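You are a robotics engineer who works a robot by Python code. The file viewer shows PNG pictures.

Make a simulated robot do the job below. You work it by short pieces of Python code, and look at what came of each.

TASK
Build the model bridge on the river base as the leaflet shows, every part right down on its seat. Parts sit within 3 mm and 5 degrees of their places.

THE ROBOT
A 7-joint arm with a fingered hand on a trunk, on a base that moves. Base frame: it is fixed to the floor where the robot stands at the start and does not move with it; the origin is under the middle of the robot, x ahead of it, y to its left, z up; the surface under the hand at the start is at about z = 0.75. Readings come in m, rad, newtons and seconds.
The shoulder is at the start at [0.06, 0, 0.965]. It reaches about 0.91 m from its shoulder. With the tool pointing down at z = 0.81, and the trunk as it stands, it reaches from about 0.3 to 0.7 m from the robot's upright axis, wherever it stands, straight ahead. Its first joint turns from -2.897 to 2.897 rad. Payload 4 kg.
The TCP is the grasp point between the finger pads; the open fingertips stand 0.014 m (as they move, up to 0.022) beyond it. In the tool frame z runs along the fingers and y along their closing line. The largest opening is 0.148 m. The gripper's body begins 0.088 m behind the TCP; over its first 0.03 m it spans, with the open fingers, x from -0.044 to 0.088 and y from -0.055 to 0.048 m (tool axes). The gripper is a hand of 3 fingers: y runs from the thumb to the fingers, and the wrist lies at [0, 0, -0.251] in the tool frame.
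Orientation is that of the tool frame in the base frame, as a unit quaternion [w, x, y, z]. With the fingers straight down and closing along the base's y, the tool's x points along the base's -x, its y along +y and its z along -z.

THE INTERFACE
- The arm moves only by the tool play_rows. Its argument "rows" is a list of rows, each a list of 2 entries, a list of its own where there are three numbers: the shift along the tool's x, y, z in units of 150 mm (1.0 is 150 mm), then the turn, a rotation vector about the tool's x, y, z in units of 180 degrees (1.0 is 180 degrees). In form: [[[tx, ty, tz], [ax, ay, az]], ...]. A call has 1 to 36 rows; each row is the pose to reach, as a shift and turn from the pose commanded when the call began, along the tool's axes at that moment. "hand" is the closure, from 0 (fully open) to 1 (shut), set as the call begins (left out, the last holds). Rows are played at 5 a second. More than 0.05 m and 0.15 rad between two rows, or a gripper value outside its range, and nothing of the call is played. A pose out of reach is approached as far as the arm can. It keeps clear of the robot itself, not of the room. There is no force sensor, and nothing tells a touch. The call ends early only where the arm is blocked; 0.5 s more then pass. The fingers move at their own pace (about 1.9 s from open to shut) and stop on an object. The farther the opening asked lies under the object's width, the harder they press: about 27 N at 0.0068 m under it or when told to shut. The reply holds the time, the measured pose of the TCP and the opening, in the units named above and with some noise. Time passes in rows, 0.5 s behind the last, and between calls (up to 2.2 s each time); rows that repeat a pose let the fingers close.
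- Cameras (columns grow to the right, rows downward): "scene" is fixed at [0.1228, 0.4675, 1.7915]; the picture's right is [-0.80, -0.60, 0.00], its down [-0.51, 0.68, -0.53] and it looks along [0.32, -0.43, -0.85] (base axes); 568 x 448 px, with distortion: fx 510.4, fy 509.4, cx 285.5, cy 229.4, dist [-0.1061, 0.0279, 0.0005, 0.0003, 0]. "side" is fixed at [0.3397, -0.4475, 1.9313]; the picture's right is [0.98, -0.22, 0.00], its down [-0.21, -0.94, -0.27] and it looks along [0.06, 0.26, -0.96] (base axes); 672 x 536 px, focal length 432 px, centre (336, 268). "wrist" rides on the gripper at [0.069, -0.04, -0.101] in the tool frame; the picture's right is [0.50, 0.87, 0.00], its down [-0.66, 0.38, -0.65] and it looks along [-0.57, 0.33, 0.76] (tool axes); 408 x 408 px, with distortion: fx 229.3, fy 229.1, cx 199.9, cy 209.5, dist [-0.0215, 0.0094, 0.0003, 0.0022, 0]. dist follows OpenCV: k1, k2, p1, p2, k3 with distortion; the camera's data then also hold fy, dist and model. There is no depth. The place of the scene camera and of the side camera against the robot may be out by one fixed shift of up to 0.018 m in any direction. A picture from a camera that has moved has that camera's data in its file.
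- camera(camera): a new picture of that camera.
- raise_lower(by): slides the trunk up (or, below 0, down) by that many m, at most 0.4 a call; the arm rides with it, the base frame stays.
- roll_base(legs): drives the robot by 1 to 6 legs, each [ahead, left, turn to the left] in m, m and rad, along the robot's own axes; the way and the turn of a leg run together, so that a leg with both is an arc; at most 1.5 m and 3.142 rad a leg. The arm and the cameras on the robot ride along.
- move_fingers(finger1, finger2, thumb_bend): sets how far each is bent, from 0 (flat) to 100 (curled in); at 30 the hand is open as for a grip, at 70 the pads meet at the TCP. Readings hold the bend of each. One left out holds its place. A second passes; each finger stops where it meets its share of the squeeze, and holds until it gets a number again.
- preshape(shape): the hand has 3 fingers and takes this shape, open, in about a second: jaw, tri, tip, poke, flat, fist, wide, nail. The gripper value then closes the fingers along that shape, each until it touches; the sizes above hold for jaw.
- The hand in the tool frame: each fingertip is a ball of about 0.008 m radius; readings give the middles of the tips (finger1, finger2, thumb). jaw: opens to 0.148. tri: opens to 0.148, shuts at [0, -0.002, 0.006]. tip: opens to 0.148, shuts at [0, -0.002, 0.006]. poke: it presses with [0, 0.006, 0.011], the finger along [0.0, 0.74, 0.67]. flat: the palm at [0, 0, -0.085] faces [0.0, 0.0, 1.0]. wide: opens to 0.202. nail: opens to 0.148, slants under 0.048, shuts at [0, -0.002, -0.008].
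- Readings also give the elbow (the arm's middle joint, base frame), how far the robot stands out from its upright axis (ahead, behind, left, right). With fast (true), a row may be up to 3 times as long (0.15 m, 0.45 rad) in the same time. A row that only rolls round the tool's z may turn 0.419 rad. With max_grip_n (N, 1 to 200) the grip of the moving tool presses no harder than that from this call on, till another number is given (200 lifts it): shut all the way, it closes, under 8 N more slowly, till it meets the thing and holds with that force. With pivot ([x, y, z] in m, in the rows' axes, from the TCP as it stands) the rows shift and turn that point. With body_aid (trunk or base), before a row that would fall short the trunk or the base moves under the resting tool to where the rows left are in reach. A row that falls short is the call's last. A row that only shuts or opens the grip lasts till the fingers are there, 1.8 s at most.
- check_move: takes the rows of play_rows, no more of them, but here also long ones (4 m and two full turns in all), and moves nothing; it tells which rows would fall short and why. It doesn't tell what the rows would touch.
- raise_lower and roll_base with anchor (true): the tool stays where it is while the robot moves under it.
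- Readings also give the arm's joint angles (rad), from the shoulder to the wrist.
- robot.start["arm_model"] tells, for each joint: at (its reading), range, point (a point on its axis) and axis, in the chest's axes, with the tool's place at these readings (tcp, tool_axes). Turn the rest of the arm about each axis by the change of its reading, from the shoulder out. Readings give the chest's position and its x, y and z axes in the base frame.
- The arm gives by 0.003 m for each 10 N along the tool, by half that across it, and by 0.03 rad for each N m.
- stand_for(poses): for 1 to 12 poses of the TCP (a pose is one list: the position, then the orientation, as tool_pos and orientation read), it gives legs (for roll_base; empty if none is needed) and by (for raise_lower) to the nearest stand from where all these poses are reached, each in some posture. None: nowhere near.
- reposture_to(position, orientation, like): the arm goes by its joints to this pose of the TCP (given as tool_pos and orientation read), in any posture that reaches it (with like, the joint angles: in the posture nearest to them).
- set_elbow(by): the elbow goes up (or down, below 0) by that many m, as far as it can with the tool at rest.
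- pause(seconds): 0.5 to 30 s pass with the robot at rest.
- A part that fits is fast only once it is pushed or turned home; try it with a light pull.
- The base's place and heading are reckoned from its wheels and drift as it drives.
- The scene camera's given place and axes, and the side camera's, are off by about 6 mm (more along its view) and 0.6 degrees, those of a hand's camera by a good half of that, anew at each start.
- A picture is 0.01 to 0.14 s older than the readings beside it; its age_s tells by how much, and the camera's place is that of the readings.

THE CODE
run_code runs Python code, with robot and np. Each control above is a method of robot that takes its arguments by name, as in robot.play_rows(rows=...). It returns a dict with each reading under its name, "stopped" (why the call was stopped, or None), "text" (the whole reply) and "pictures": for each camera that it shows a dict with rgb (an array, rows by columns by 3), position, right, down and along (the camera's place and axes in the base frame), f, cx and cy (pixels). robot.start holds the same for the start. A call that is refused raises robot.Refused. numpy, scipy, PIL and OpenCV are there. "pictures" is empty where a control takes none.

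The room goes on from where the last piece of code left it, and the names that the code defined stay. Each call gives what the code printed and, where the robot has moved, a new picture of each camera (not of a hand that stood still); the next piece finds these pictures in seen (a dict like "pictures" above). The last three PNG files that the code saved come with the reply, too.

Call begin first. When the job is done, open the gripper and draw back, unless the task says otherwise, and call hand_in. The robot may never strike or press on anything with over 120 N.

Request:
begin()

```text
The code runs in /workdir/runs/start0.
clock: 0.0
tool_pos: [0.2658, -0.2726, 1.0164]
orientation: [0.0, -0.001, 1.0, -0.001]
width: 0.148
shape: jaw
bend: [30.0, 30.0, 30.0]
fingertips: [[0.0712, 0.0412, 0.006], [-0.0709, 0.0405, 0.0053], [0.0003, -0.0818, 0.0058]]
joint angles: [-0.237, -0.122, -1.07, 1.848, -0.11, 1.353, -2.375]
elbow: [0.0442, -0.0392, 1.3008]
trunk travel left (down, up): [-0.4, 0.19]
robot x, y, heading: [0.0029, 0.0005, -0.002]
stands out: [0.348, 0.285, 0.321, 0.364]
chest position: [0.0011, 0.0005, 0.9642]
chest axes: [[1.0, 0.0, 0.0], [0.0, 1.0, 0.0], [0.0, 0.0, 1.0]]
at 0 s; pictures: scene, wrist, side
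```

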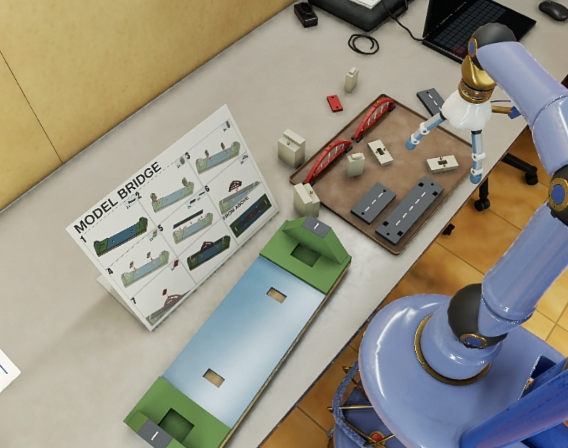

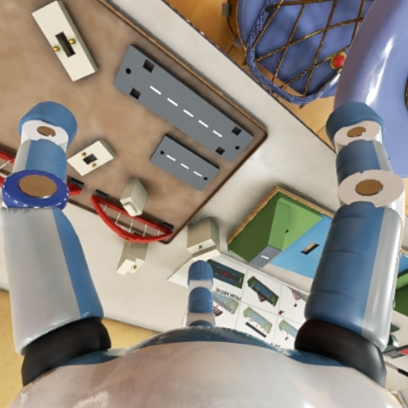

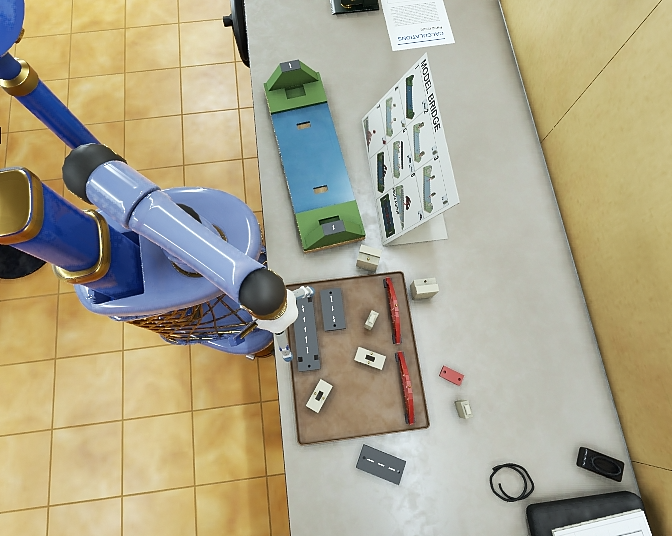

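```python
import numpy as np, cv2
from PIL import Image
print(robot.start.keys())
for k,v in robot.start.items():
    if k not in ('pictures',):
        print(k, v)
for k,v in robot.start['pictures'].items():
    print(k, {a:(b if a!='rgb' else b.shape) for a,b in v.items()})
def crop(p, box, s, name):
    rgb = p['rgb'] if isinstance(p,dict) else p
    im = Image.fromarray(rgb).crop(box)
    im = im.resize((int(im.width*s), int(im.height*s)), Image.LANCZOS)
    im.save(name)
P=robot.start['pictures']
crop(P['scene'],(55,95,295,345),4.5,'a.png')
crop(P['scene'],(265,55,505,275),4.5,'b.png')
crop(P['side'],(260,230,500,500),4,'c.png')
```

```text
dict_keys(['stopped', 'text', 'clock', 'tool_pos', 'orientation', 'width', 'shape', 'bend', 'fingertips', 'joint angles', 'elbow', 'trunk travel left (down, up)', 'robot x, y, heading', 'stands out', 'chest position', 'chest axes', 'pictures', 'arm_model'])
stopped None
text clock: 0.0
tool_pos: [0.2658, -0.2726, 1.0164]
orientation: [0.0, -0.001, 1.0, -0.001]
width: 0.148
shape: jaw
bend: [30.0, 30.0, 30.0]
fingertips: [[0.0712, 0.0412, 0.006], [-0.0709, 0.0405, 0.0053], [0.0003, -0.0818, 0.0058]]
joint angles: [-0.237, -0.122, -1.07, 1.848, -0.11, 1.353, -2.375]
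elbow: [0.0442, -0.0392, 1.3008]
trunk travel left (down, up): [-0.4, 0.19]
robot x, y, heading: [0.0029, 0.0005, -0.002]
stands out: [0.348, 0.285, 0.321, 0.364]
chest position: [0.0011, 0.0005, 0.9642]
chest axes: [[1.0, 0.0, 0.0], [0.0, 1.0, 0.0], [0.0, 0.0, 1.0]]
clock 0.0
tool_pos [0.2658, -0.2726, 1.0164]
orientation [0.0, -0.001, 1.0, -0.001]
width 0.148
shape jaw
bend [30.0, 30.0, 30.0]
fingertips [[0.0712, 0.0412, 0.006], [-0.0709, 0.0405, 0.0053], [0.0003, -0.0818, 0.0058]]
joint angles [-0.237, -0.122, -1.07, 1.848, -0.11, 1.353, -2.375]
elbow [0.0442, -0.0392, 1.3008]
trunk travel left (down, up) [-0.4, 0.19]
robot x, y, heading [0.0029, 0.0005, -0.002]
stands out [0.348, 0.285, 0.321, 0.364]
chest position [0.0011, 0.0005, 0.9642]
chest axes [[1.0, 0.0, 0.0], [0.0, 1.0, 0.0], [0.0, 0.0, 1.0]]
arm_model {'at': [-0.23702, -0.12235, -1.06936, 1.84865, -0.10978, 1.3535, -2.37627], 'range': [[-2.86234, 2.86234], [-1.46608, 2.05949], [-2.56563, 2.56563], [0.03491, 2.56563], [-2.86234, 2.86234], [-2.00713, 2.00713], [-3.00197, 3.00197]], 'point': [[0.06, 0.0, -0.1617], [0.06, 0.0, 0.0002], [0.048, -0.0029, 0.1004], [0.0445, -0.0367, 0.3364], [0.1171, -0.118, 0.3495], [0.2659, -0.2728, 0.3021], [0.2658, -0.2728, 0.2321]], 'axis': [[0.0, 0.0, -1.0], [-0.2347, 0.9721, 0.0], [-0.1187, -0.0287, 0.9925], [0.7331, 0.6716, 0.107], [0.6765, -0.7041, -0.2158], [0.7211, 0.6928, 0.0001], [-0.0001, 0.0002, -1.0]], 'slides': [False, False, False, False, False, False, False], 'tcp': [0.2658, -0.2728, 0.0514], 'tool_axes': [[-1.0, 0.0, 0.0001], [0.0, 1.0, 0.0002], [-0.0001, 0.0002, -1.0]]}
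scene {'position': array([0.1228, 0.4675, 1.7915]), 'right': array([-0.8021, -0.5972,  0.    ]), 'down': array([-0.5055,  0.6789, -0.5325]), 'along': array([ 0.318 , -0.4271, -0.8464]), 'f': 510.4, 'cx': 285.5, 'cy': 229.4, 'fy': 509.4, 'dist': array([-0.1061,  0.0279,  0.0005,  0.0003,  0.    ]), 'model': 'radial', 'age_s': 0.044, 'rgb': (448, 568, 3)}
wrist {'position': array([ 0.1965, -0.3128,  1.1174]), 'right': array([-0.5011,  0.8654,  0.0012]), 'down': array([0.6547, 0.3782, 0.6545]), 'along': array([ 0.5659,  0.3288, -0.7561]), 'f': 229.3, 'cx': 199.9, 'cy': 209.5, 'fy': 229.1, 'dist': array([-0.0215,  0.0094,  0.0003,  0.0022,  0.    ]), 'model': 'radial', 'age_s': 0.047, 'rgb': (408, 408, 3)}
side {'position': array([ 0.3397, -0.4475,  1.9313]), 'right': array([ 0.9765, -0.2154,  0.    ]), 'down': array([-0.2075, -0.9411, -0.2671]), 'along': array([ 0.0575,  0.2609, -0.9637]), 'f': 431.5, 'cx': 336.0, 'cy': 268.0, 'age_s': 0.026, 'rgb': (536, 672, 3)}
at 0 s; pictures: a.png, b.png, c.png
```

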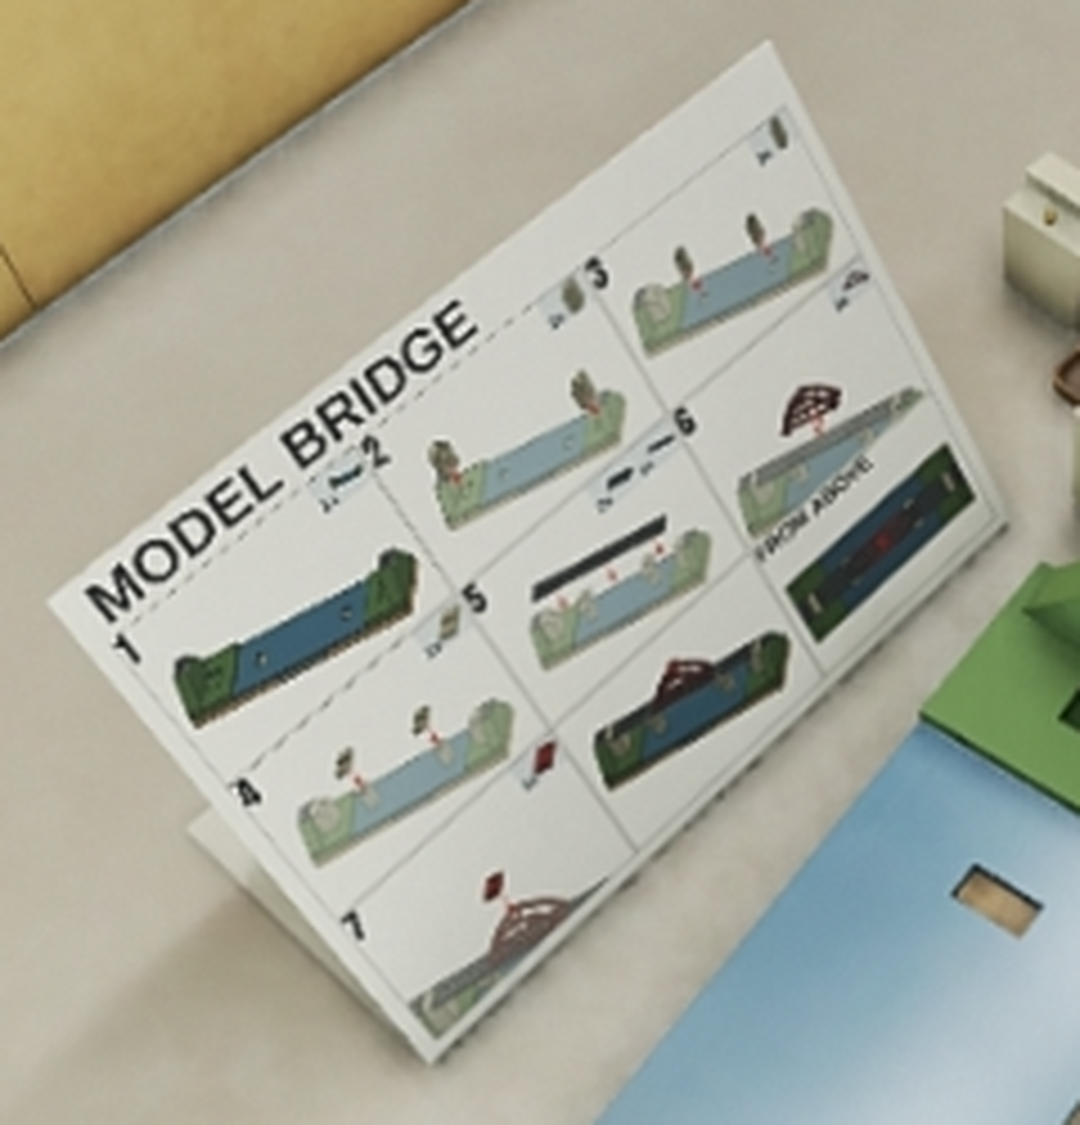

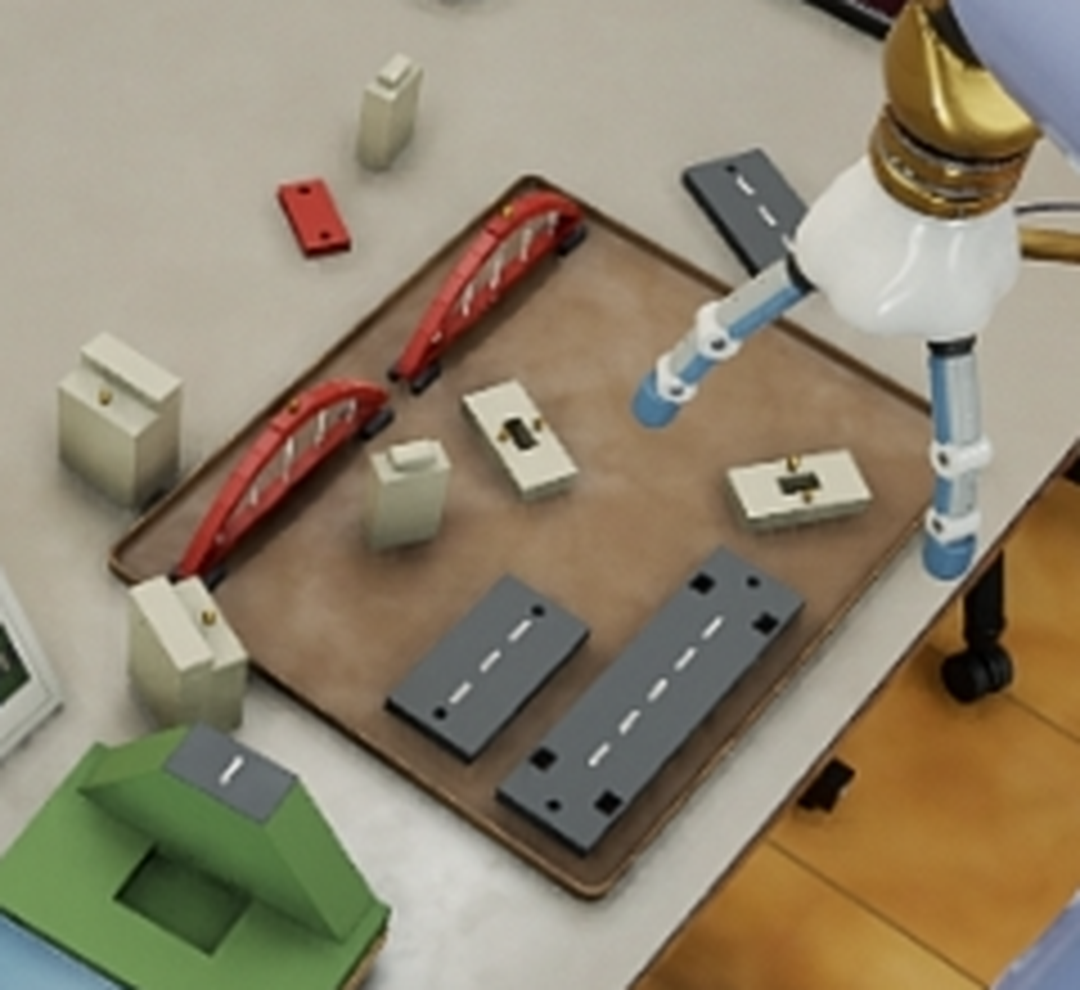

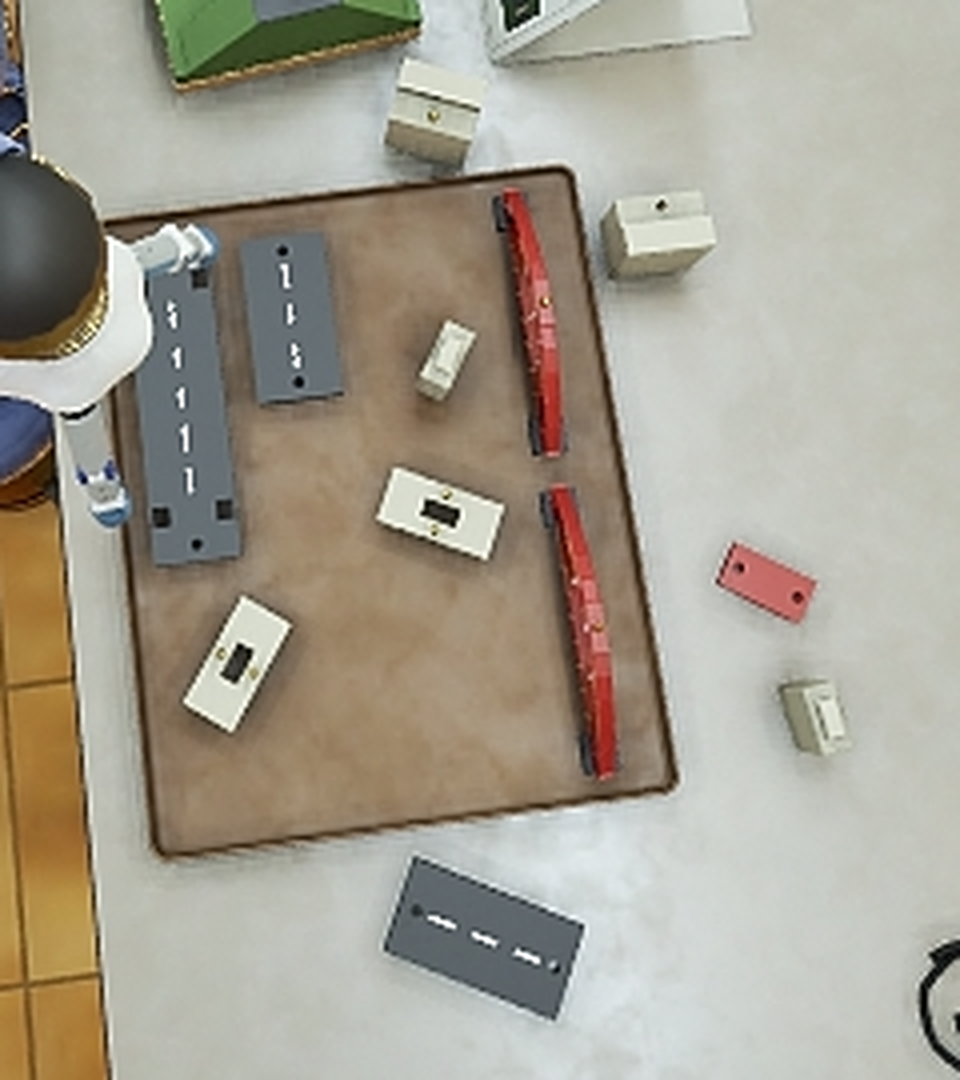

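```python
from scipy.spatial.transform import Rotation as Rot
import pickle, time
np.set_printoptions(precision=4, suppress=True, linewidth=160)
def Kd(p):
    K=np.array([[p['f'],0,p['cx']],[0,p.get('fy',p['f']),p['cy']],[0,0,1.]])
    d=np.array(p.get('dist',np.zeros(5)),float)
    return K,d
def camR(p):
    M=np.array([p['right'],p['down'],p['along']],float).T
    U,S,Vt=np.linalg.svd(M); return U@Vt
def proj(p,X):
    X=np.atleast_2d(np.array(X,float)); K,d=Kd(p)
    Xc=(X-p['position'])@camR(p)
    x=Xc[:,0]/Xc[:,2]; y=Xc[:,1]/Xc[:,2]; r2=x*x+y*y
    k=1+d[0]*r2+d[1]*r2*r2+d[4]*r2**3
    xd=x*k+2*d[2]*x*y+d[3]*(r2+2*x*x); yd=y*k+d[2]*(r2+2*y*y)+2*d[3]*x*y
    return np.c_[K[0,0]*xd+K[0,2],K[1,1]*yd+K[1,2]]
def ray(p,uv):
    K,d=Kd(p); uv=np.atleast_2d(np.array(uv,float))
    n=cv2.undistortPointsIter(uv.reshape(-1,1,2),K,d,None,None,(cv2.TERM_CRITERIA_COUNT|cv2.TERM_CRITERIA_EPS,50,1e-9)).reshape(-1,2)
    v=np.c_[n,np.ones(len(n))]@camR(p).T
    return v/np.linalg.norm(v,axis=1)[:,None]
def onz(p,uv,z):
    v=ray(p,uv); t=(z-p['position'][2])/v[:,2]
    return p['position']+v*t[:,None]
def tri(obs):
    A=np.zeros((3,3)); b=np.zeros(3)
    for p,uv in obs:
        v=ray(p,uv)[0]; M=np.eye(3)-np.outer(v,v); A+=M; b+=M@p['position']
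    X=np.linalg.solve(A,b)
    return X,[ (proj(p,X)[0]-np.array(uv)).round(1) for p,uv in obs]
sc,sd=P['scene'],P['side']
pairs={'socketA':((277,295),(320,189.5)),'socketB':((213,378),(303.5,125)),
'leafTL':((66,228),(426,53)),'leafTR':((226,104),(459,203)),'leafBR':((279,212),(383,245)),'leafBL':((151,331),(361,120)),
'roadA':((316.5,226),(333,227)),'roadB':((154,435),(290,65.5)),
'cap1':((380.5,151),(370,358)),'cap2':((442.5,162),(319.5,396)),'brace':((334.5,103),(451.5,375.5)),
'pier2':((353,71),(467,409)),'pier1':((357,156),(372,318)),'ab1peg':((311.5,192),(368.3,259)),'ab2peg':((288.3,143),(425.3,281)),
'arch1peg':((330,145),(396.3,305.3)),'arch2peg':((377.5,101.5),(409.7,387)),'deckL':((411,208),(305.5,329.5)),'deckS1':((373.5,202),(333,309))}
for k,(a,b) in pairs.items():
    print(k,*tri([(sc,a),(sd,b)]))
print(onz(sd,[(245,0),(289,535),(500,0),(640,500)],0.75))
```

```text
socketA [0.4148 0.1045 0.7842] [array([0.4, 0.2]), array([ 0.3, -0.2])]
socketB [0.4088 0.3256 0.7824] [array([-0.1, -0. ]), array([-0.1,  0. ])]
leafTL [0.7445 0.3128 1.0092] [array([-0., -0.]), array([-0.,  0.])]
leafTR [ 0.7078 -0.1065  1.0111] [array([0.9, 0.5]), array([ 0.8, -0.6])]
leafBR [ 0.5575 -0.0895  0.7494] [array([0., 0.]), array([ 0., -0.])]
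leafBL [0.5906 0.3248 0.7525] [array([0.2, 0.1]), array([ 0.1, -0.1])]
roadA [ 0.4211 -0.0472  0.8648] [array([0.6, 0.3]), array([ 0.5, -0.3])]
roadB [0.4035 0.4774 0.8618] [array([-0.5, -0.3]), array([-0.3,  0.2])]
cap1 [ 0.4472 -0.3924  0.7725] [array([1.4, 0.5]), array([ 1.3, -0.7])]
cap2 [ 0.2976 -0.4577  0.7739] [array([1.5, 0.4]), array([ 1.4, -0.7])]
brace [ 0.6492 -0.4818  0.7576] [array([1.6, 0.7]), array([ 1.7, -0.9])]
pier2 [ 0.6472 -0.5648  0.8195] [array([1.5, 0.7]), array([ 1.7, -0.9])]
pier1 [ 0.4698 -0.298   0.8255] [array([0.9, 0.4]), array([ 0.8, -0.4])]
ab1peg [ 0.4976 -0.1412  0.8235] [array([0.8, 0.3]), array([ 0.6, -0.4])]
ab2peg [ 0.6316 -0.2322  0.8231] [array([1.1, 0.5]), array([ 1. , -0.6])]
arch1peg [ 0.5385 -0.2805  0.8348] [array([1.2, 0.5]), array([ 1.1, -0.6])]
arch2peg [ 0.5208 -0.4837  0.8366] [array([1.7, 0.7]), array([ 1.8, -1. ])]
deckL [ 0.2948 -0.2822  0.7692] [array([1.1, 0.4]), array([ 1. , -0.5])]
deckS1 [ 0.3788 -0.2433  0.7674] [array([1. , 0.4]), array([ 0.9, -0.5])]
[[ 0.3108  0.8715  0.75  ]
 [ 0.1542 -0.7593  0.75  ]
 [ 1.1653  0.683   0.75  ]
 [ 1.016  -0.8709  0.75  ]]
at 0 s; pictures: none, as the robot has not moved
```

```python
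def q2R(q): return Rot.from_quat([q[1],q[2],q[3],q[0]]).as_matrix()
def R2q(R):
    q=Rot.from_matrix(R).as_quat(); return [float(q[3]),float(q[0]),float(q[1]),float(q[2])]
def Rz(a): return Rot.from_euler('z',a,degrees=True).as_matrix()
def Ry(a): return Rot.from_euler('y',a,degrees=True).as_matrix()
def Rx(a): return Rot.from_euler('x',a,degrees=True).as_matrix()
R0=np.diag([-1.,1,-1])
def down(yaw): return Rz(yaw)@R0
class S: pass
S.p=np.array(robot.start['tool_pos']); S.R=R0.copy(); S.last=robot.start
LOG=[]
def mkrows(poses):
    return [[list(map(float,S.R.T@(p-S.p)/0.15)), list(map(float,Rot.from_matrix(S.R.T@R).as_rotvec()/np.pi))] for p,R in poses]
def interp(p0,Ra,p1,Rb,step=0.03,astep=0.12):
    rv=Rot.from_matrix(Ra.T@Rb).as_rotvec()
    n=max(1,int(np.ceil(max(np.linalg.norm(p1-p0)/step,np.linalg.norm(rv)/astep)-1e-9)))
    return [(p0+(p1-p0)*i/n, Ra@Rot.from_rotvec(rv*i/n).as_matrix()) for i in range(1,n+1)]
def meas(r=None):
    r=r or S.last
    return np.array(r['tool_pos']),q2R(r['orientation'])
def status(r=None):
    r=r or S.last
    p,R=meas(r)
    print('t',r['clock'],'pos',p,'err mm',((p-S.p)*1000).round(1),'rot err deg',np.degrees(Rot.from_matrix(R@S.R.T).as_rotvec()).round(2),'w',r['width'],'bend',r['bend'],'stopped',r['stopped'])
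def play(poses,**kw):
    for i in range(0,len(poses),36):
        ch=poses[i:i+36]
        r=robot.play_rows(rows=mkrows(ch),**kw); S.last=r
        if r['stopped']:
            print('STOPPED',r['stopped']); S.p,S.R=meas(r); return r
        S.p,S.R=ch[-1][0].copy(),ch[-1][1].copy()
    return r
def goto(p=None,R=None,step=0.03,astep=0.12,hold=0,**kw):
    p=S.p.copy() if p is None else np.array(p,float); R=S.R.copy() if R is None else R
    return play(interp(S.p,S.R,p,R,step,astep)+[(p,R)]*hold,**kw)
def path(wps,step=0.03,astep=0.12,hold=0,**kw):
    ps=[]; p0,Ra=S.p,S.R
    for p,R in wps:
        p=np.array(p,float); R=Ra if R is None else R
        ps+=interp(p0,Ra,p,R,step,astep); p0,Ra=p,R
    return play(ps+[ps[-1]]*hold,**kw)
def check(wps):
    r=robot.check_move(rows=mkrows([(np.array(p,float),R) for p,R in wps])); return r['text']
def snap(cam='wrist'):
    r=robot.camera(camera=cam); p=r['pictures'][cam]
    p=dict(p); p['reading']={k:v for k,v in r.items() if k not in('pictures','text')}
    return p
def up(p,name,s=2.5,rot=0,box=None):
    im=Image.fromarray(p['rgb'])
    if box: im=im.crop(box)
    im=im.resize((int(im.width*s),int(im.height*s)),Image.LANCZOS)
    if rot: im=im.rotate(rot,expand=True)
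    im.save(name)
CAMP=np.array([0.069,-0.04,-0.101])
w=P['wrist']; print(R0.T@(w['position']-S.p), R0.T@camR(w))
r=robot.camera(camera='wrist'); print(r.keys(), r['text'])
Rv=Ry(-35)@down(-30)
print(Rv[:,2])
print(check([((0.33,-0.1,1.08),down(-30)),((0.50,0.11,1.0),Rv)]))
```

```text
[ 0.0693 -0.0402 -0.101 ] [[ 0.5011 -0.6547 -0.5659]
 [ 0.8654  0.3782  0.3288]
 [-0.0012 -0.6545  0.7561]]
dict_keys(['stopped', 'text', 'taken', 'pictures']) taken
[ 0.5736  0.     -0.8192]
every row is in reach
fingertips at the last pose, as now bent (base frame): [[0.47, 0.181, 0.971], [0.571, 0.11, 1.042], [0.47, 0.039, 0.971]]
at 0 s; pictures: scene, wrist, side
```

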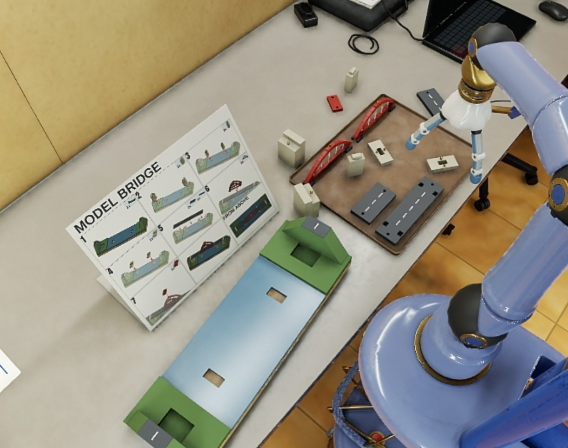

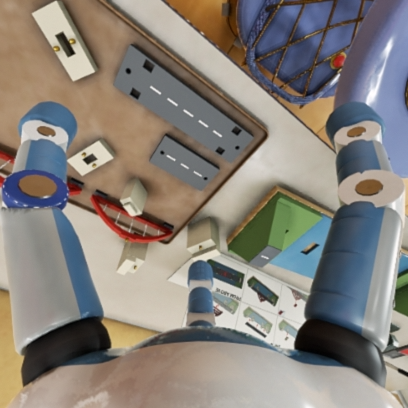

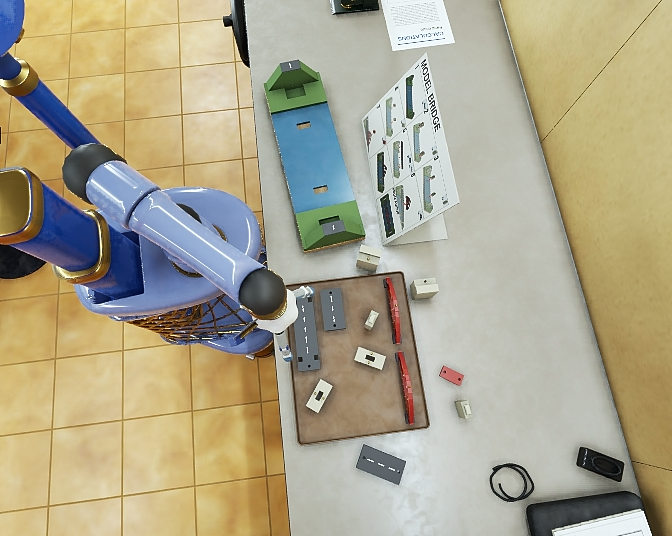

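```python
r=path([((0.33,-0.1,1.08),down(-30)),((0.50,0.11,1.0),Rv)]); status()
LTL,LTR,LBR,LBL=map(np.array,[(0.7445,0.3128,1.0092),(0.7078,-0.1065,1.0111),(0.5575,-0.0895,0.7494),(0.5906,0.3248,0.7525)])
def rect(p,O,ex,ey,W,H,ppm,interp_=cv2.INTER_CUBIC):
    xs=(np.arange(int(W*ppm))+0.5)/ppm; ys=(np.arange(int(H*ppm))+0.5)/ppm
    X,Y=np.meshgrid(xs,ys)
    pts=np.array(O)+X.reshape(-1,1)*np.array(ex)+Y.reshape(-1,1)*np.array(ey)
    uv=proj(p,pts).astype(np.float32).reshape(X.shape+(2,))
    return cv2.remap(p['rgb'],uv[...,0],uv[...,1],interp_)
lex=(LTR-LTL+LBR-LBL); lex/=np.linalg.norm(lex); ley=(LBL-LTL+LBR-LTR); ley-=lex*(ley@lex); ley/=np.linalg.norm(ley); ln=np.cross(ley,lex)
print(lex,ley,ln)
p=snap()
Image.fromarray(rect(p,LTL-0.01*lex-0.01*ley,lex,ley,0.44,0.32,2800)).save('a.png')
```

```text
t 4.5 pos [0.497  0.1072 0.9987] err mm [-3.  -2.8 -1.3] rot err deg [0.11 0.   0.13] w 0.148 bend [30.0, 30.0, 30.0] stopped None
[-0.0834 -0.9965 -0.0014] [-0.5059  0.0436 -0.8615] [-0.8585  0.0712  0.5078]
at 5 s; pictures: scene, wrist, side, a.png
```

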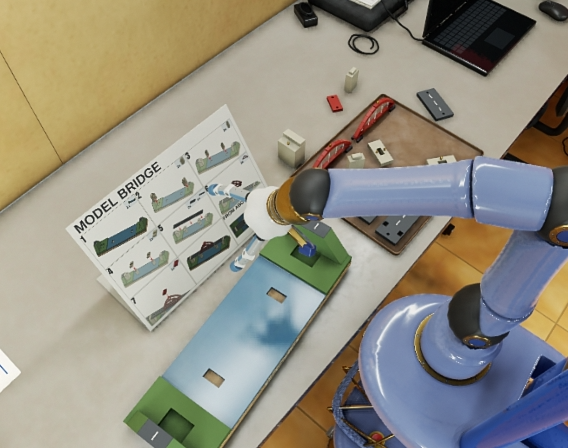

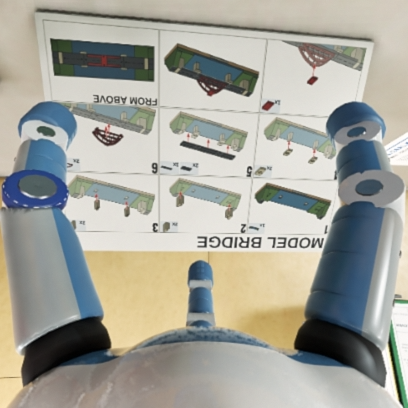

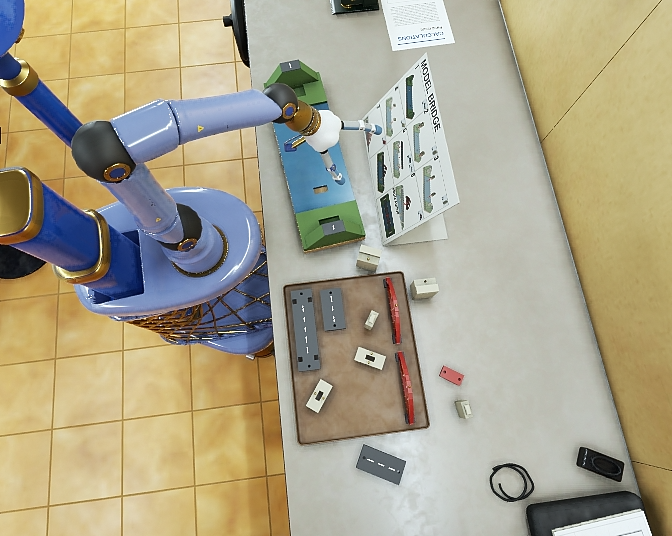

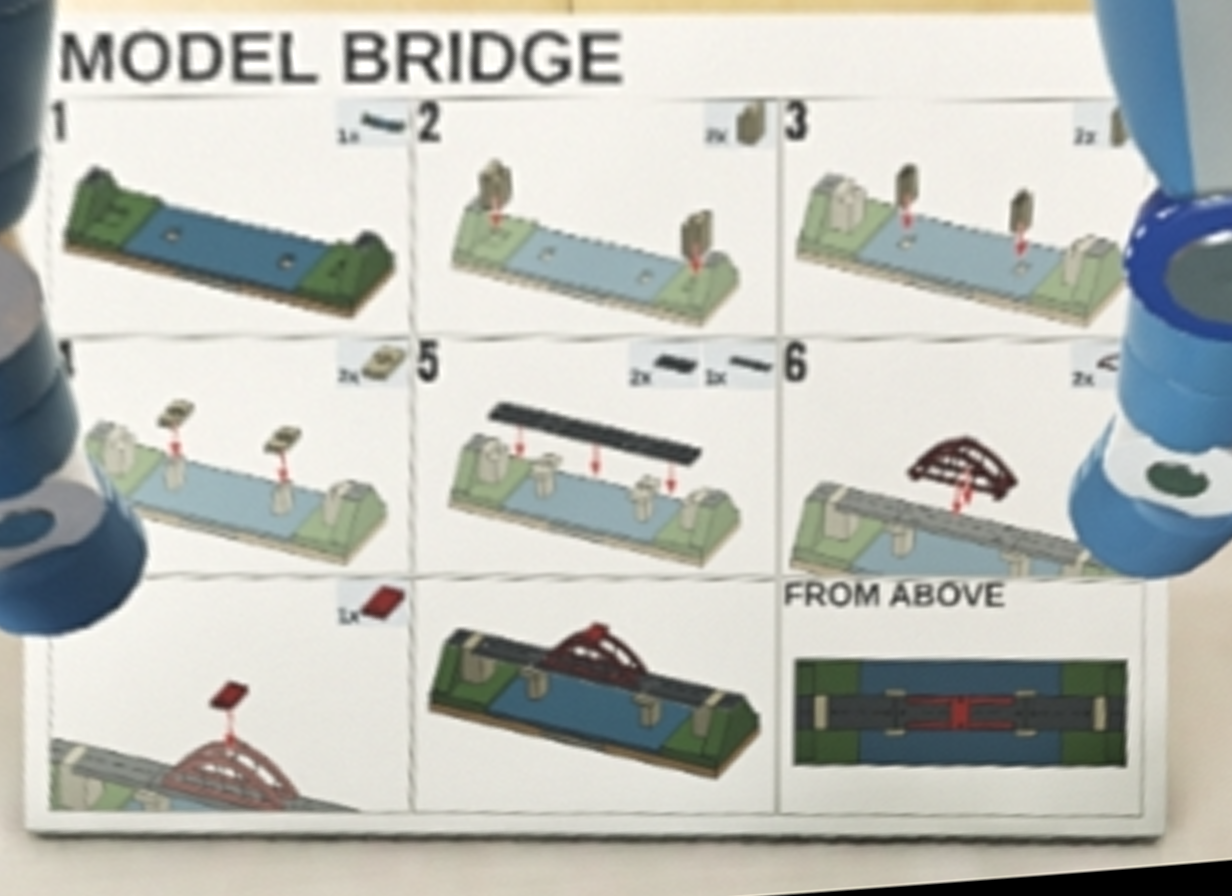

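```python
Rv=Rz(-4.7)@Ry(-50)@down(-30)
tips=np.array([[0.071,0.041,0.006],[-0.071,0.041,0.006],[0,-0.082,0.006]])
def leafpose(u,v,d):
    X=LTL+u*lex+v*ley
    dirn=Rz(-4.7)@Ry(-68)@np.array([0,0,-1.])
    c=X-dirn*d
    return c-Rv@CAMP
views=[(0.075,0.12),(0.21,0.12),(0.345,0.12),(0.345,0.22),(0.21,0.22),(0.075,0.22)]
for u,v in views:
    pp=leafpose(u,v,0.2); T=pp+tips@Rv.T
    print(pp,((T-LTL)@ln).round(3),T[:,2].round(3),(pp+Rv@CAMP))
print(check([(leafpose(u,v,0.2),Rv) for u,v in views]))
```

```text
[0.6209 0.2481 0.9768] [0.086 0.066 0.086] [0.942 1.036 0.942] [0.4927 0.2585 0.9806]
[0.6097 0.1136 0.9766] [0.086 0.066 0.086] [0.941 1.036 0.941] [0.4815 0.124  0.9804]
[ 0.5984 -0.021   0.9764] [0.086 0.066 0.086] [0.941 1.035 0.941] [ 0.4702 -0.0106  0.9802]
[ 0.5478 -0.0166  0.8903] [0.086 0.066 0.086] [0.855 0.949 0.855] [ 0.4196 -0.0062  0.8941]
[0.5591 0.1179 0.8905] [0.086 0.066 0.086] [0.855 0.949 0.855] [0.4309 0.1283 0.8943]
[0.5703 0.2524 0.8907] [0.086 0.066 0.086] [0.855 0.95  0.855] [0.4421 0.2628 0.8945]
every row is in reach
fingertips at the last pose, as now bent (base frame): [[0.554, 0.325, 0.855], [0.627, 0.248, 0.95], [0.543, 0.183, 0.855]]
at 5 s; pictures: scene, wrist, side
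```

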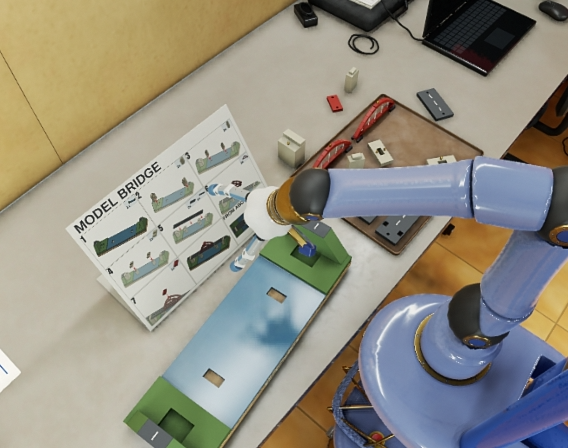

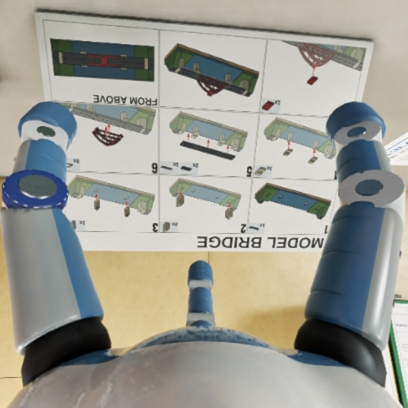

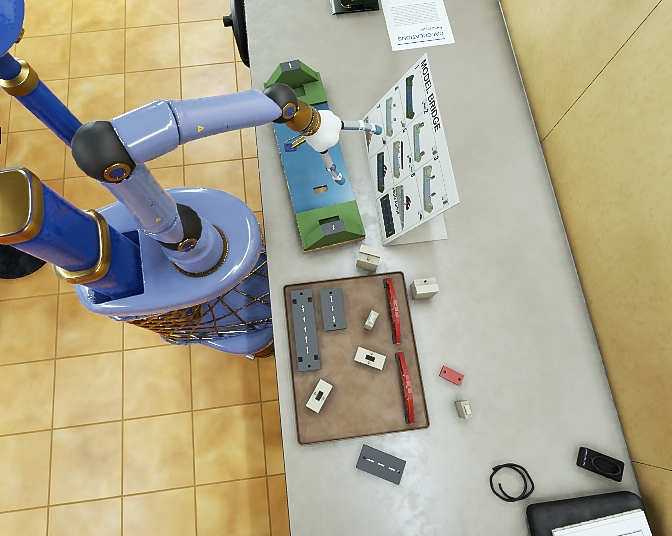

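```python
views=[(0.075,0.10),(0.21,0.10),(0.345,0.10),(0.33,0.185),(0.21,0.195),(0.075,0.195)]
LV=[]
for u,v in views:
    goto(leafpose(u,v,0.18),Rv,hold=2); LV.append(snap())
status()
goto((0.50,0.11,1.0),Ry(-35)@down(-30))
row1=np.hstack([rect(LV[i],LTL+(0.008+0.132*i)*lex+0.025*ley,lex,ley,0.135,0.09,4400) for i in range(3)])
row2=np.hstack([rect(LV[i],LTL+(0.008+0.132*i)*lex+0.11*ley,lex,ley,0.135,0.09,4400) for i in range(3)])
row3=np.hstack([rect(LV[5-i],LTL+(0.008+0.132*i)*lex+0.195*ley,lex,ley,0.135,0.09,4400) for i in range(3)])
Image.fromarray(np.vstack([row1,row2,row3])).save('a.png')
```

```text
t 14.5 pos [0.6028 0.2517 0.9042] err mm [ 1.3  1.9 -0.5] rot err deg [0.04 0.02 0.05] w 0.148 bend [30.0, 30.0, 30.0] stopped None
at 16 s; pictures: scene, wrist, side, a.png
```

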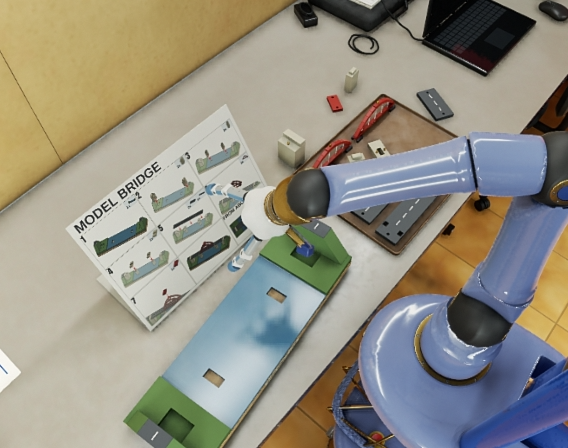

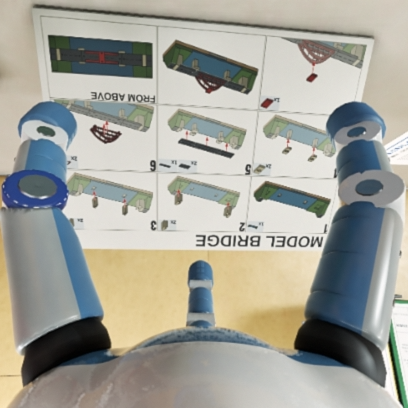

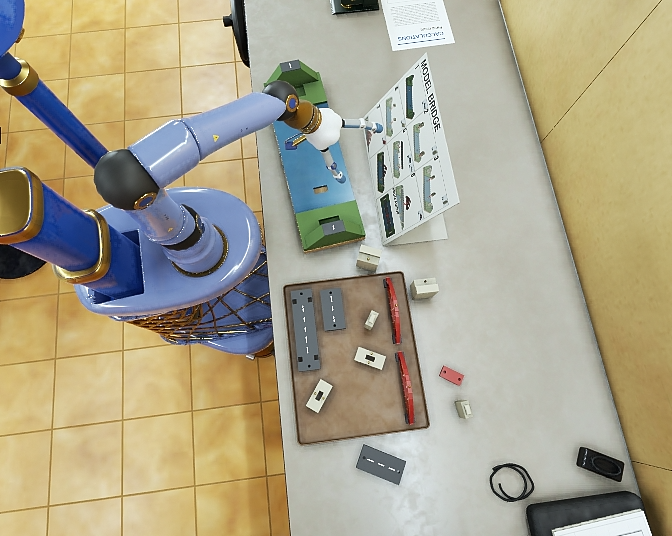

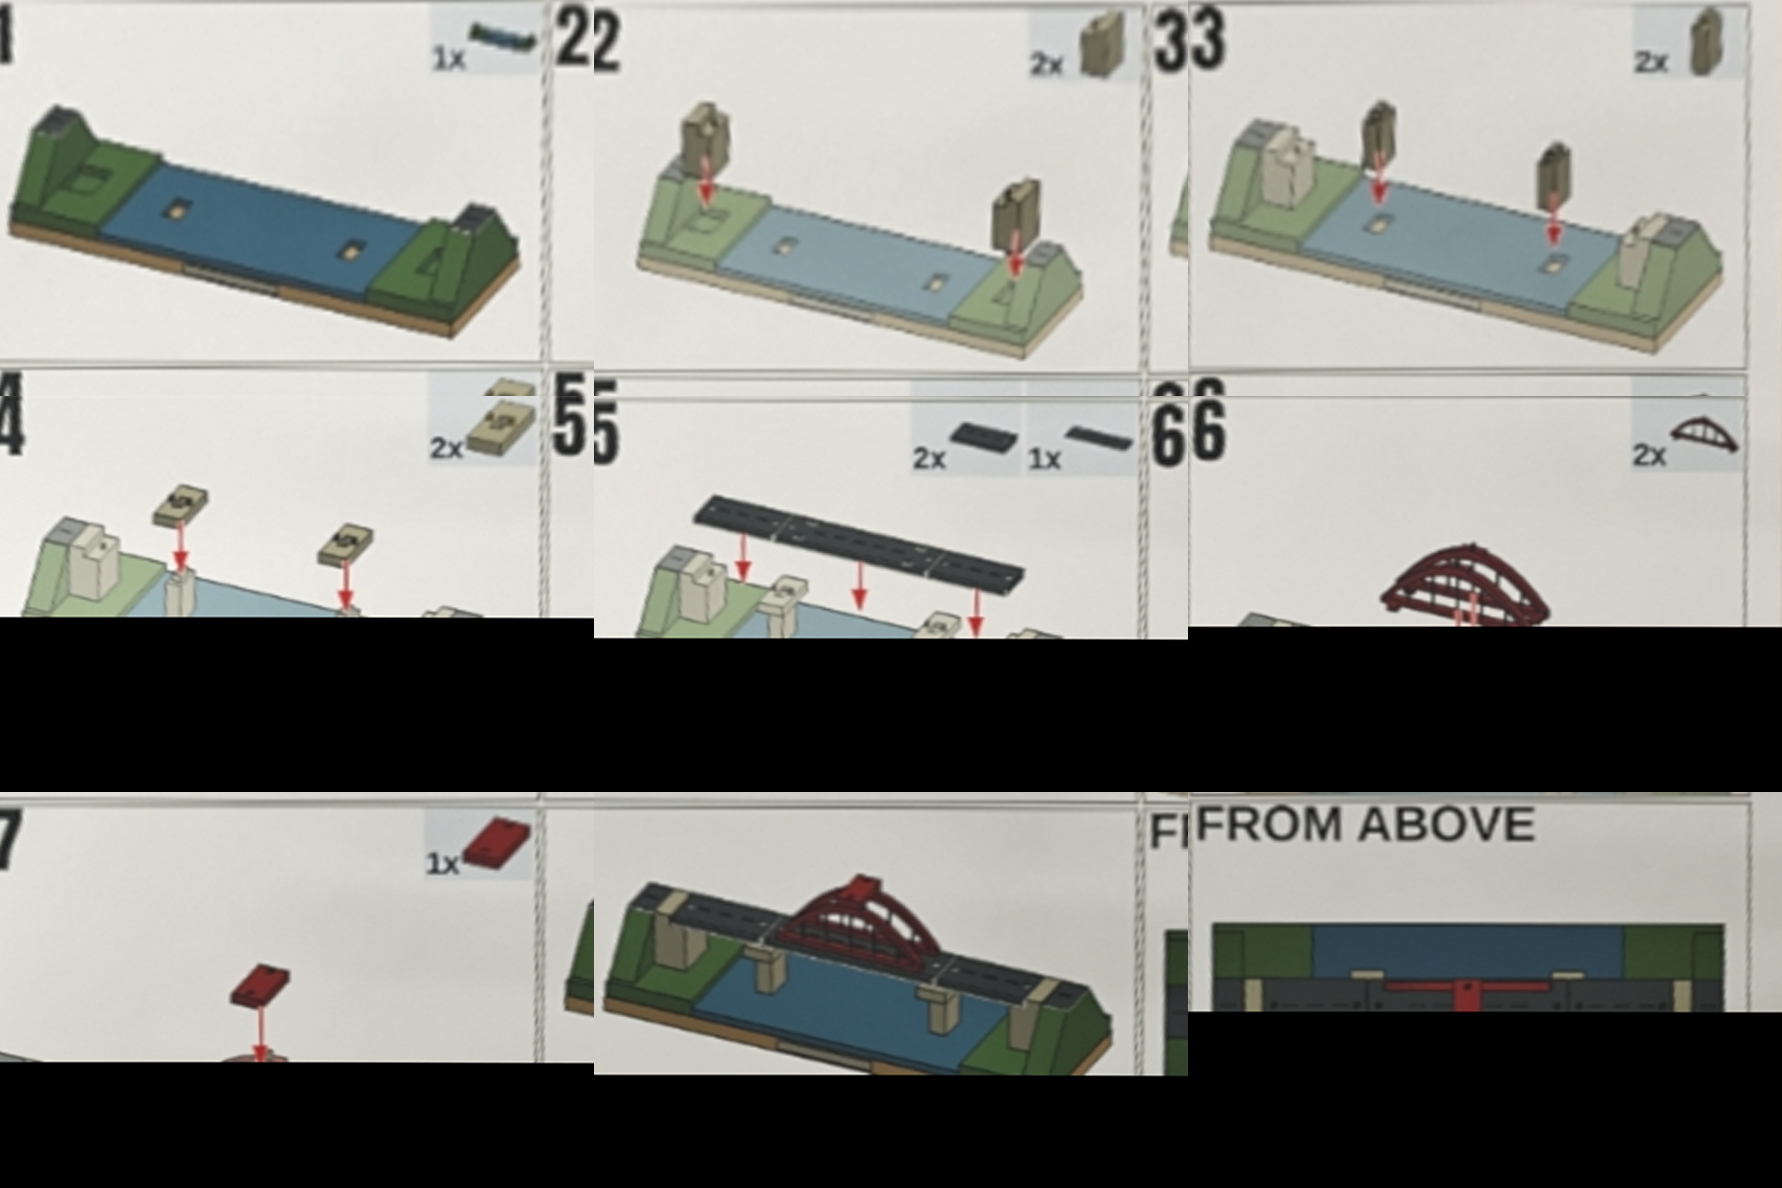

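```python
goto((0.42,0.11,1.0),down(-30),hold=2); status()
ps=[]
for i in range(8):
    r=robot.pause(seconds=0.5); S.last=r; status()
print(r['text'])
FT={}
for shape in ['jaw','nail']:
    r=robot.preshape(shape=shape)
    for h in [0,0.2,0.4,0.5,0.6,0.7,0.8,0.9,1.0]:
        r=goto(hand=h,hold=3)
        FT[shape,h]=r
        print(shape,h,r['width'],r['bend'],r['fingertips'])
r=robot.preshape(shape='jaw')
```

```text
t 18.4 pos [0.4202 0.1103 0.9996] err mm [ 0.2  0.3 -0.4] rot err deg [ 0.25  0.05 -0.02] w 0.148 bend [30.0, 30.0, 30.0] stopped None
t 18.9 pos [0.4203 0.1103 0.9996] err mm [ 0.3  0.3 -0.4] rot err deg [ 0.25  0.05 -0.02] w 0.148 bend [30.0, 30.0, 30.0] stopped None
t 19.4 pos [0.4203 0.1103 0.9996] err mm [ 0.3  0.3 -0.4] rot err deg [ 0.25  0.05 -0.02] w 0.148 bend [30.0, 30.0, 30.0] stopped None
t 19.9 pos [0.4203 0.1103 0.9996] err mm [ 0.3  0.3 -0.4] rot err deg [ 0.25  0.05 -0.02] w 0.148 bend [30.0, 30.0, 30.0] stopped None
t 20.4 pos [0.4203 0.1103 0.9996] err mm [ 0.3  0.3 -0.4] rot err deg [ 0.25  0.05 -0.02] w 0.148 bend [30.0, 30.0, 30.0] stopped None
t 21.0 pos [0.4203 0.1103 0.9996] err mm [ 0.3  0.3 -0.4] rot err deg [ 0.25  0.05 -0.02] w 0.148 bend [30.0, 30.0, 30.0] stopped None
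t 21.5 pos [0.4203 0.1103 0.9996] err mm [ 0.3  0.3 -0.4] rot err deg [ 0.25  0.05 -0.02] w 0.148 bend [30.0, 30.0, 30.0] stopped None
t 22.0 pos [0.4203 0.1103 0.9996] err mm [ 0.3  0.3 -0.4] rot err deg [ 0.25  0.05 -0.02] w 0.148 bend [30.0, 30.0, 30.0] stopped None
t 22.5 pos [0.4203 0.1103 0.9996] err mm [ 0.3  0.3 -0.4] rot err deg [ 0.25  0.05 -0.02] w 0.148 bend [30.0, 30.0, 30.0] stopped None
clock: 22.5
tool_pos: [0.4203, 0.1103, 0.9996]
orientation: [-0.001, 0.259, 0.966, 0.002]
width: 0.148
shape: jaw
bend: [30.0, 30.0, 30.0]
fingertips: [[0.0712, 0.0412, 0.006], [-0.0709, 0.0405, 0.0053], [0.0003, -0.0818, 0.0058]]
joint angles: [-2.204, -0.213, -1.74, 1.78, -0.216, 1.328, -0.536]
elbow: [0.1346, -0.0394, 1.2919]
trunk travel left (down, up): [-0.4, 0.19]
robot x, y, heading: [0.0029, 0.0005, -0.002]
stands out: [0.511, 0.285, 0.322, 0.261]
chest position: [0.0011, 0.0006, 0.9642]
chest axes: [[1.0, 0.0, 0.0], [0.0, 1.0, -0.0001], [0.0, 0.0001, 1.0]]
jaw 0 0.148 [30.0, 30.0, 30.0] [[0.0712, 0.0412, 0.006], [-0.0709, 0.0405, 0.0053], [0.0003, -0.0818, 0.0058]]
jaw 0.2 0.1162 [38.0, 38.0, 39.0] [[0.0578, 0.0324, 0.0055], [-0.0584, 0.0337, 0.0057], [-0.0006, -0.0672, 0.0058]]
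jaw 0.4 0.0888 [46.0, 46.0, 46.0] [[0.0449, 0.026, 0.0061], [-0.0455, 0.026, 0.0061], [-0.0004, -0.0516, 0.0055]]
jaw 0.5 0.0737 [50.0, 50.0, 50.0] [[0.0388, 0.0226, 0.0058], [-0.0376, 0.0222, 0.0063], [0.0002, -0.0442, 0.0068]]
jaw 0.6 0.0594 [54.0, 54.0, 53.0] [[0.0317, 0.0186, 0.0057], [-0.0335, 0.0177, 0.0058], [-0.0007, -0.0381, 0.0051]]
jaw 0.7 0.0444 [58.0, 58.0, 58.0] [[0.0261, 0.015, 0.0064], [-0.0256, 0.0152, 0.0048], [-0.0003, -0.0296, 0.0056]]
jaw 0.8 0.0287 [62.0, 62.0, 62.0] [[0.0195, 0.0108, 0.0063], [-0.0195, 0.0113, 0.0058], [0.0, -0.0219, 0.0065]]
jaw 0.9 0.0151 [66.0, 67.0, 66.0] [[0.0125, 0.0079, 0.006], [-0.0132, 0.0068, 0.0053], [-0.0004, -0.0151, 0.0065]]
jaw 1.0 0.0 [71.0, 71.0, 70.0] [[0.0048, 0.0035, 0.0062], [-0.0047, 0.0042, 0.0053], [0.0003, -0.0047, 0.0054]]
nail 0 0.1472 [30.0, 30.0, 30.0] [[0.0703, 0.0409, 0.0057], [-0.0702, 0.0409, 0.0057], [0.0004, -0.0818, 0.0062]]
nail 0.2 0.1145 [38.0, 38.0, 39.0] [[0.0571, 0.0329, 0.0057], [-0.0573, 0.033, 0.0062], [0.0009, -0.0661, 0.0063]]
nail 0.4 0.0891 [46.0, 46.0, 46.0] [[0.0459, 0.0261, 0.0054], [-0.0455, 0.026, 0.0065], [0.0005, -0.0535, 0.0062]]
nail 0.5 0.0726 [50.0, 50.0, 50.0] [[0.0385, 0.0221, 0.0061], [-0.0377, 0.0217, 0.0057], [0.0007, -0.0457, 0.0059]]
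nail 0.6 0.058 [56.0, 56.0, 46.0] [[0.0324, 0.0185, -0.001], [-0.0315, 0.0179, -0.0012], [-0.0003, -0.0374, -0.0013]]
nail 0.7 0.0426 [62.0, 62.0, 51.0] [[0.0262, 0.0151, -0.0079], [-0.0254, 0.0151, -0.008], [0.0005, -0.0304, -0.0078]]
nail 0.8 0.0289 [67.0, 67.0, 55.0] [[0.0189, 0.0107, -0.0086], [-0.02, 0.0107, -0.0081], [0.0002, -0.0232, -0.009]]
nail 0.9 0.0139 [72.0, 72.0, 59.0] [[0.0118, 0.0071, -0.0085], [-0.0129, 0.007, -0.0081], [-0.0003, -0.0167, -0.0076]]
nail 1.0 0.0 [75.0, 75.0, 83.0] [[0.0053, 0.0041, -0.0076], [-0.0062, 0.0037, -0.0089], [-0.0009, -0.0053, -0.008]]
at 52 s; pictures: scene, wrist, side
```

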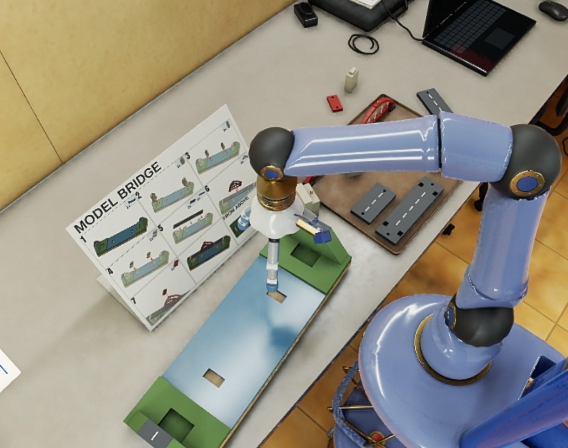

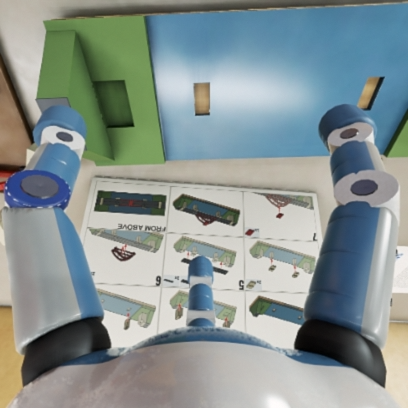

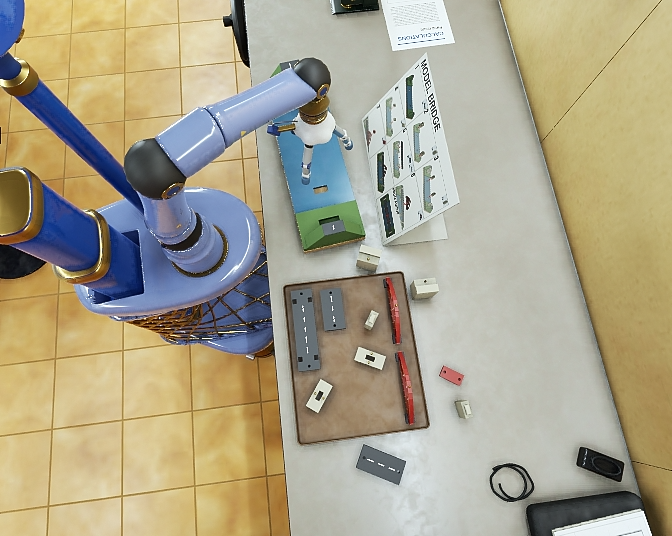

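```python
CAMR=R0.T@camR(P['wrist'])
def lookpose(X,R,h,uv=(200,110)):
    v=R@CAMR@np.array([(uv[0]-199.9)/229.3,(uv[1]-209.5)/229.1,1])
    cz=h+(R@CAMP)[2]
    c=np.array(X)+v*(cz-X[2])/v[2]
    return c-R@CAMP
def go_look(X,R,h,uv=(200,110),**kw):
    goto(lookpose(X,R,h,uv),R,hold=4,**kw); p=snap(); p['tool']=meas(); p['cmd']=(S.p.copy(),S.R.copy()); p['joints']=S.last['joint angles']; return p
goto((0.40,-0.1,1.0),down(-30),hand=0)
X=np.array([0.37,-0.30,0.76])
CAL=[]
for yaw,h in [(0,0.93),(-45,0.90),(-90,0.93),(-135,0.90),(-180,0.93),(-225,0.90)]:
    p=go_look(X,down(yaw),h); CAL.append(p); status(); print(p['joints'])
Image.fromarray(np.vstack([np.hstack([c['rgb'] for c in CAL[:3]]),np.hstack([c['rgb'] for c in CAL[3:6]])])).resize((1836,1224),Image.LANCZOS).save('a.png')
```

```text
t 57.1 pos [ 0.3663 -0.3031  0.9321] err mm [ 0.6 -0.1  2.1] rot err deg [ 0.   -0.23 -0.23] w 0.1473 bend [30.0, 30.0, 30.0] stopped None
[-1.365, -0.752, -1.634, 1.737, -0.761, 1.405, -1.703]
t 59.4 pos [ 0.3741 -0.3018  0.8991] err mm [ 0.1 -0.4 -0.9] rot err deg [0.19 0.17 0.23] w 0.1473 bend [30.0, 30.0, 30.0] stopped None
[-1.45, -0.654, -1.84, 1.775, -0.665, 1.248, -0.998]
t 61.7 pos [ 0.3673 -0.2962  0.928 ] err mm [ 0.3 -0.5 -2. ] rot err deg [-0.08 -0.41 -0.  ] w 0.1473 bend [30.0, 30.0, 30.0] stopped None
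[-1.471, -0.473, -1.962, 1.761, -0.464, 1.22, -0.365]
t 64.0 pos [ 0.3696 -0.3022  0.9   ] err mm [ 1.   1.8 -0. ] rot err deg [ 0.15 -0.06 -0.08] w 0.1473 bend [30.0, 30.0, 30.0] stopped None
[-1.618, -0.443, -2.187, 1.784, -0.398, 1.124, 0.347]
t 66.3 pos [ 0.3753 -0.2972  0.9295] err mm [ 1.  -0.2 -0.5] rot err deg [ 0.   -0.11  0.11] w 0.1473 bend [30.0, 30.0, 30.0] stopped None
[-1.606, -0.412, -2.145, 1.733, -0.368, 1.199, 1.129]
t 68.6 pos [ 0.366  -0.299   0.8992] err mm [-0.  -0.4 -0.8] rot err deg [ 0.21 -0.09  0.08] w 0.1473 bend [30.0, 30.0, 30.0] stopped None
[-1.625, -0.417, -2.208, 1.805, -0.368, 1.108, 1.899]
at 69 s; pictures: scene, wrist, side, a.png
```

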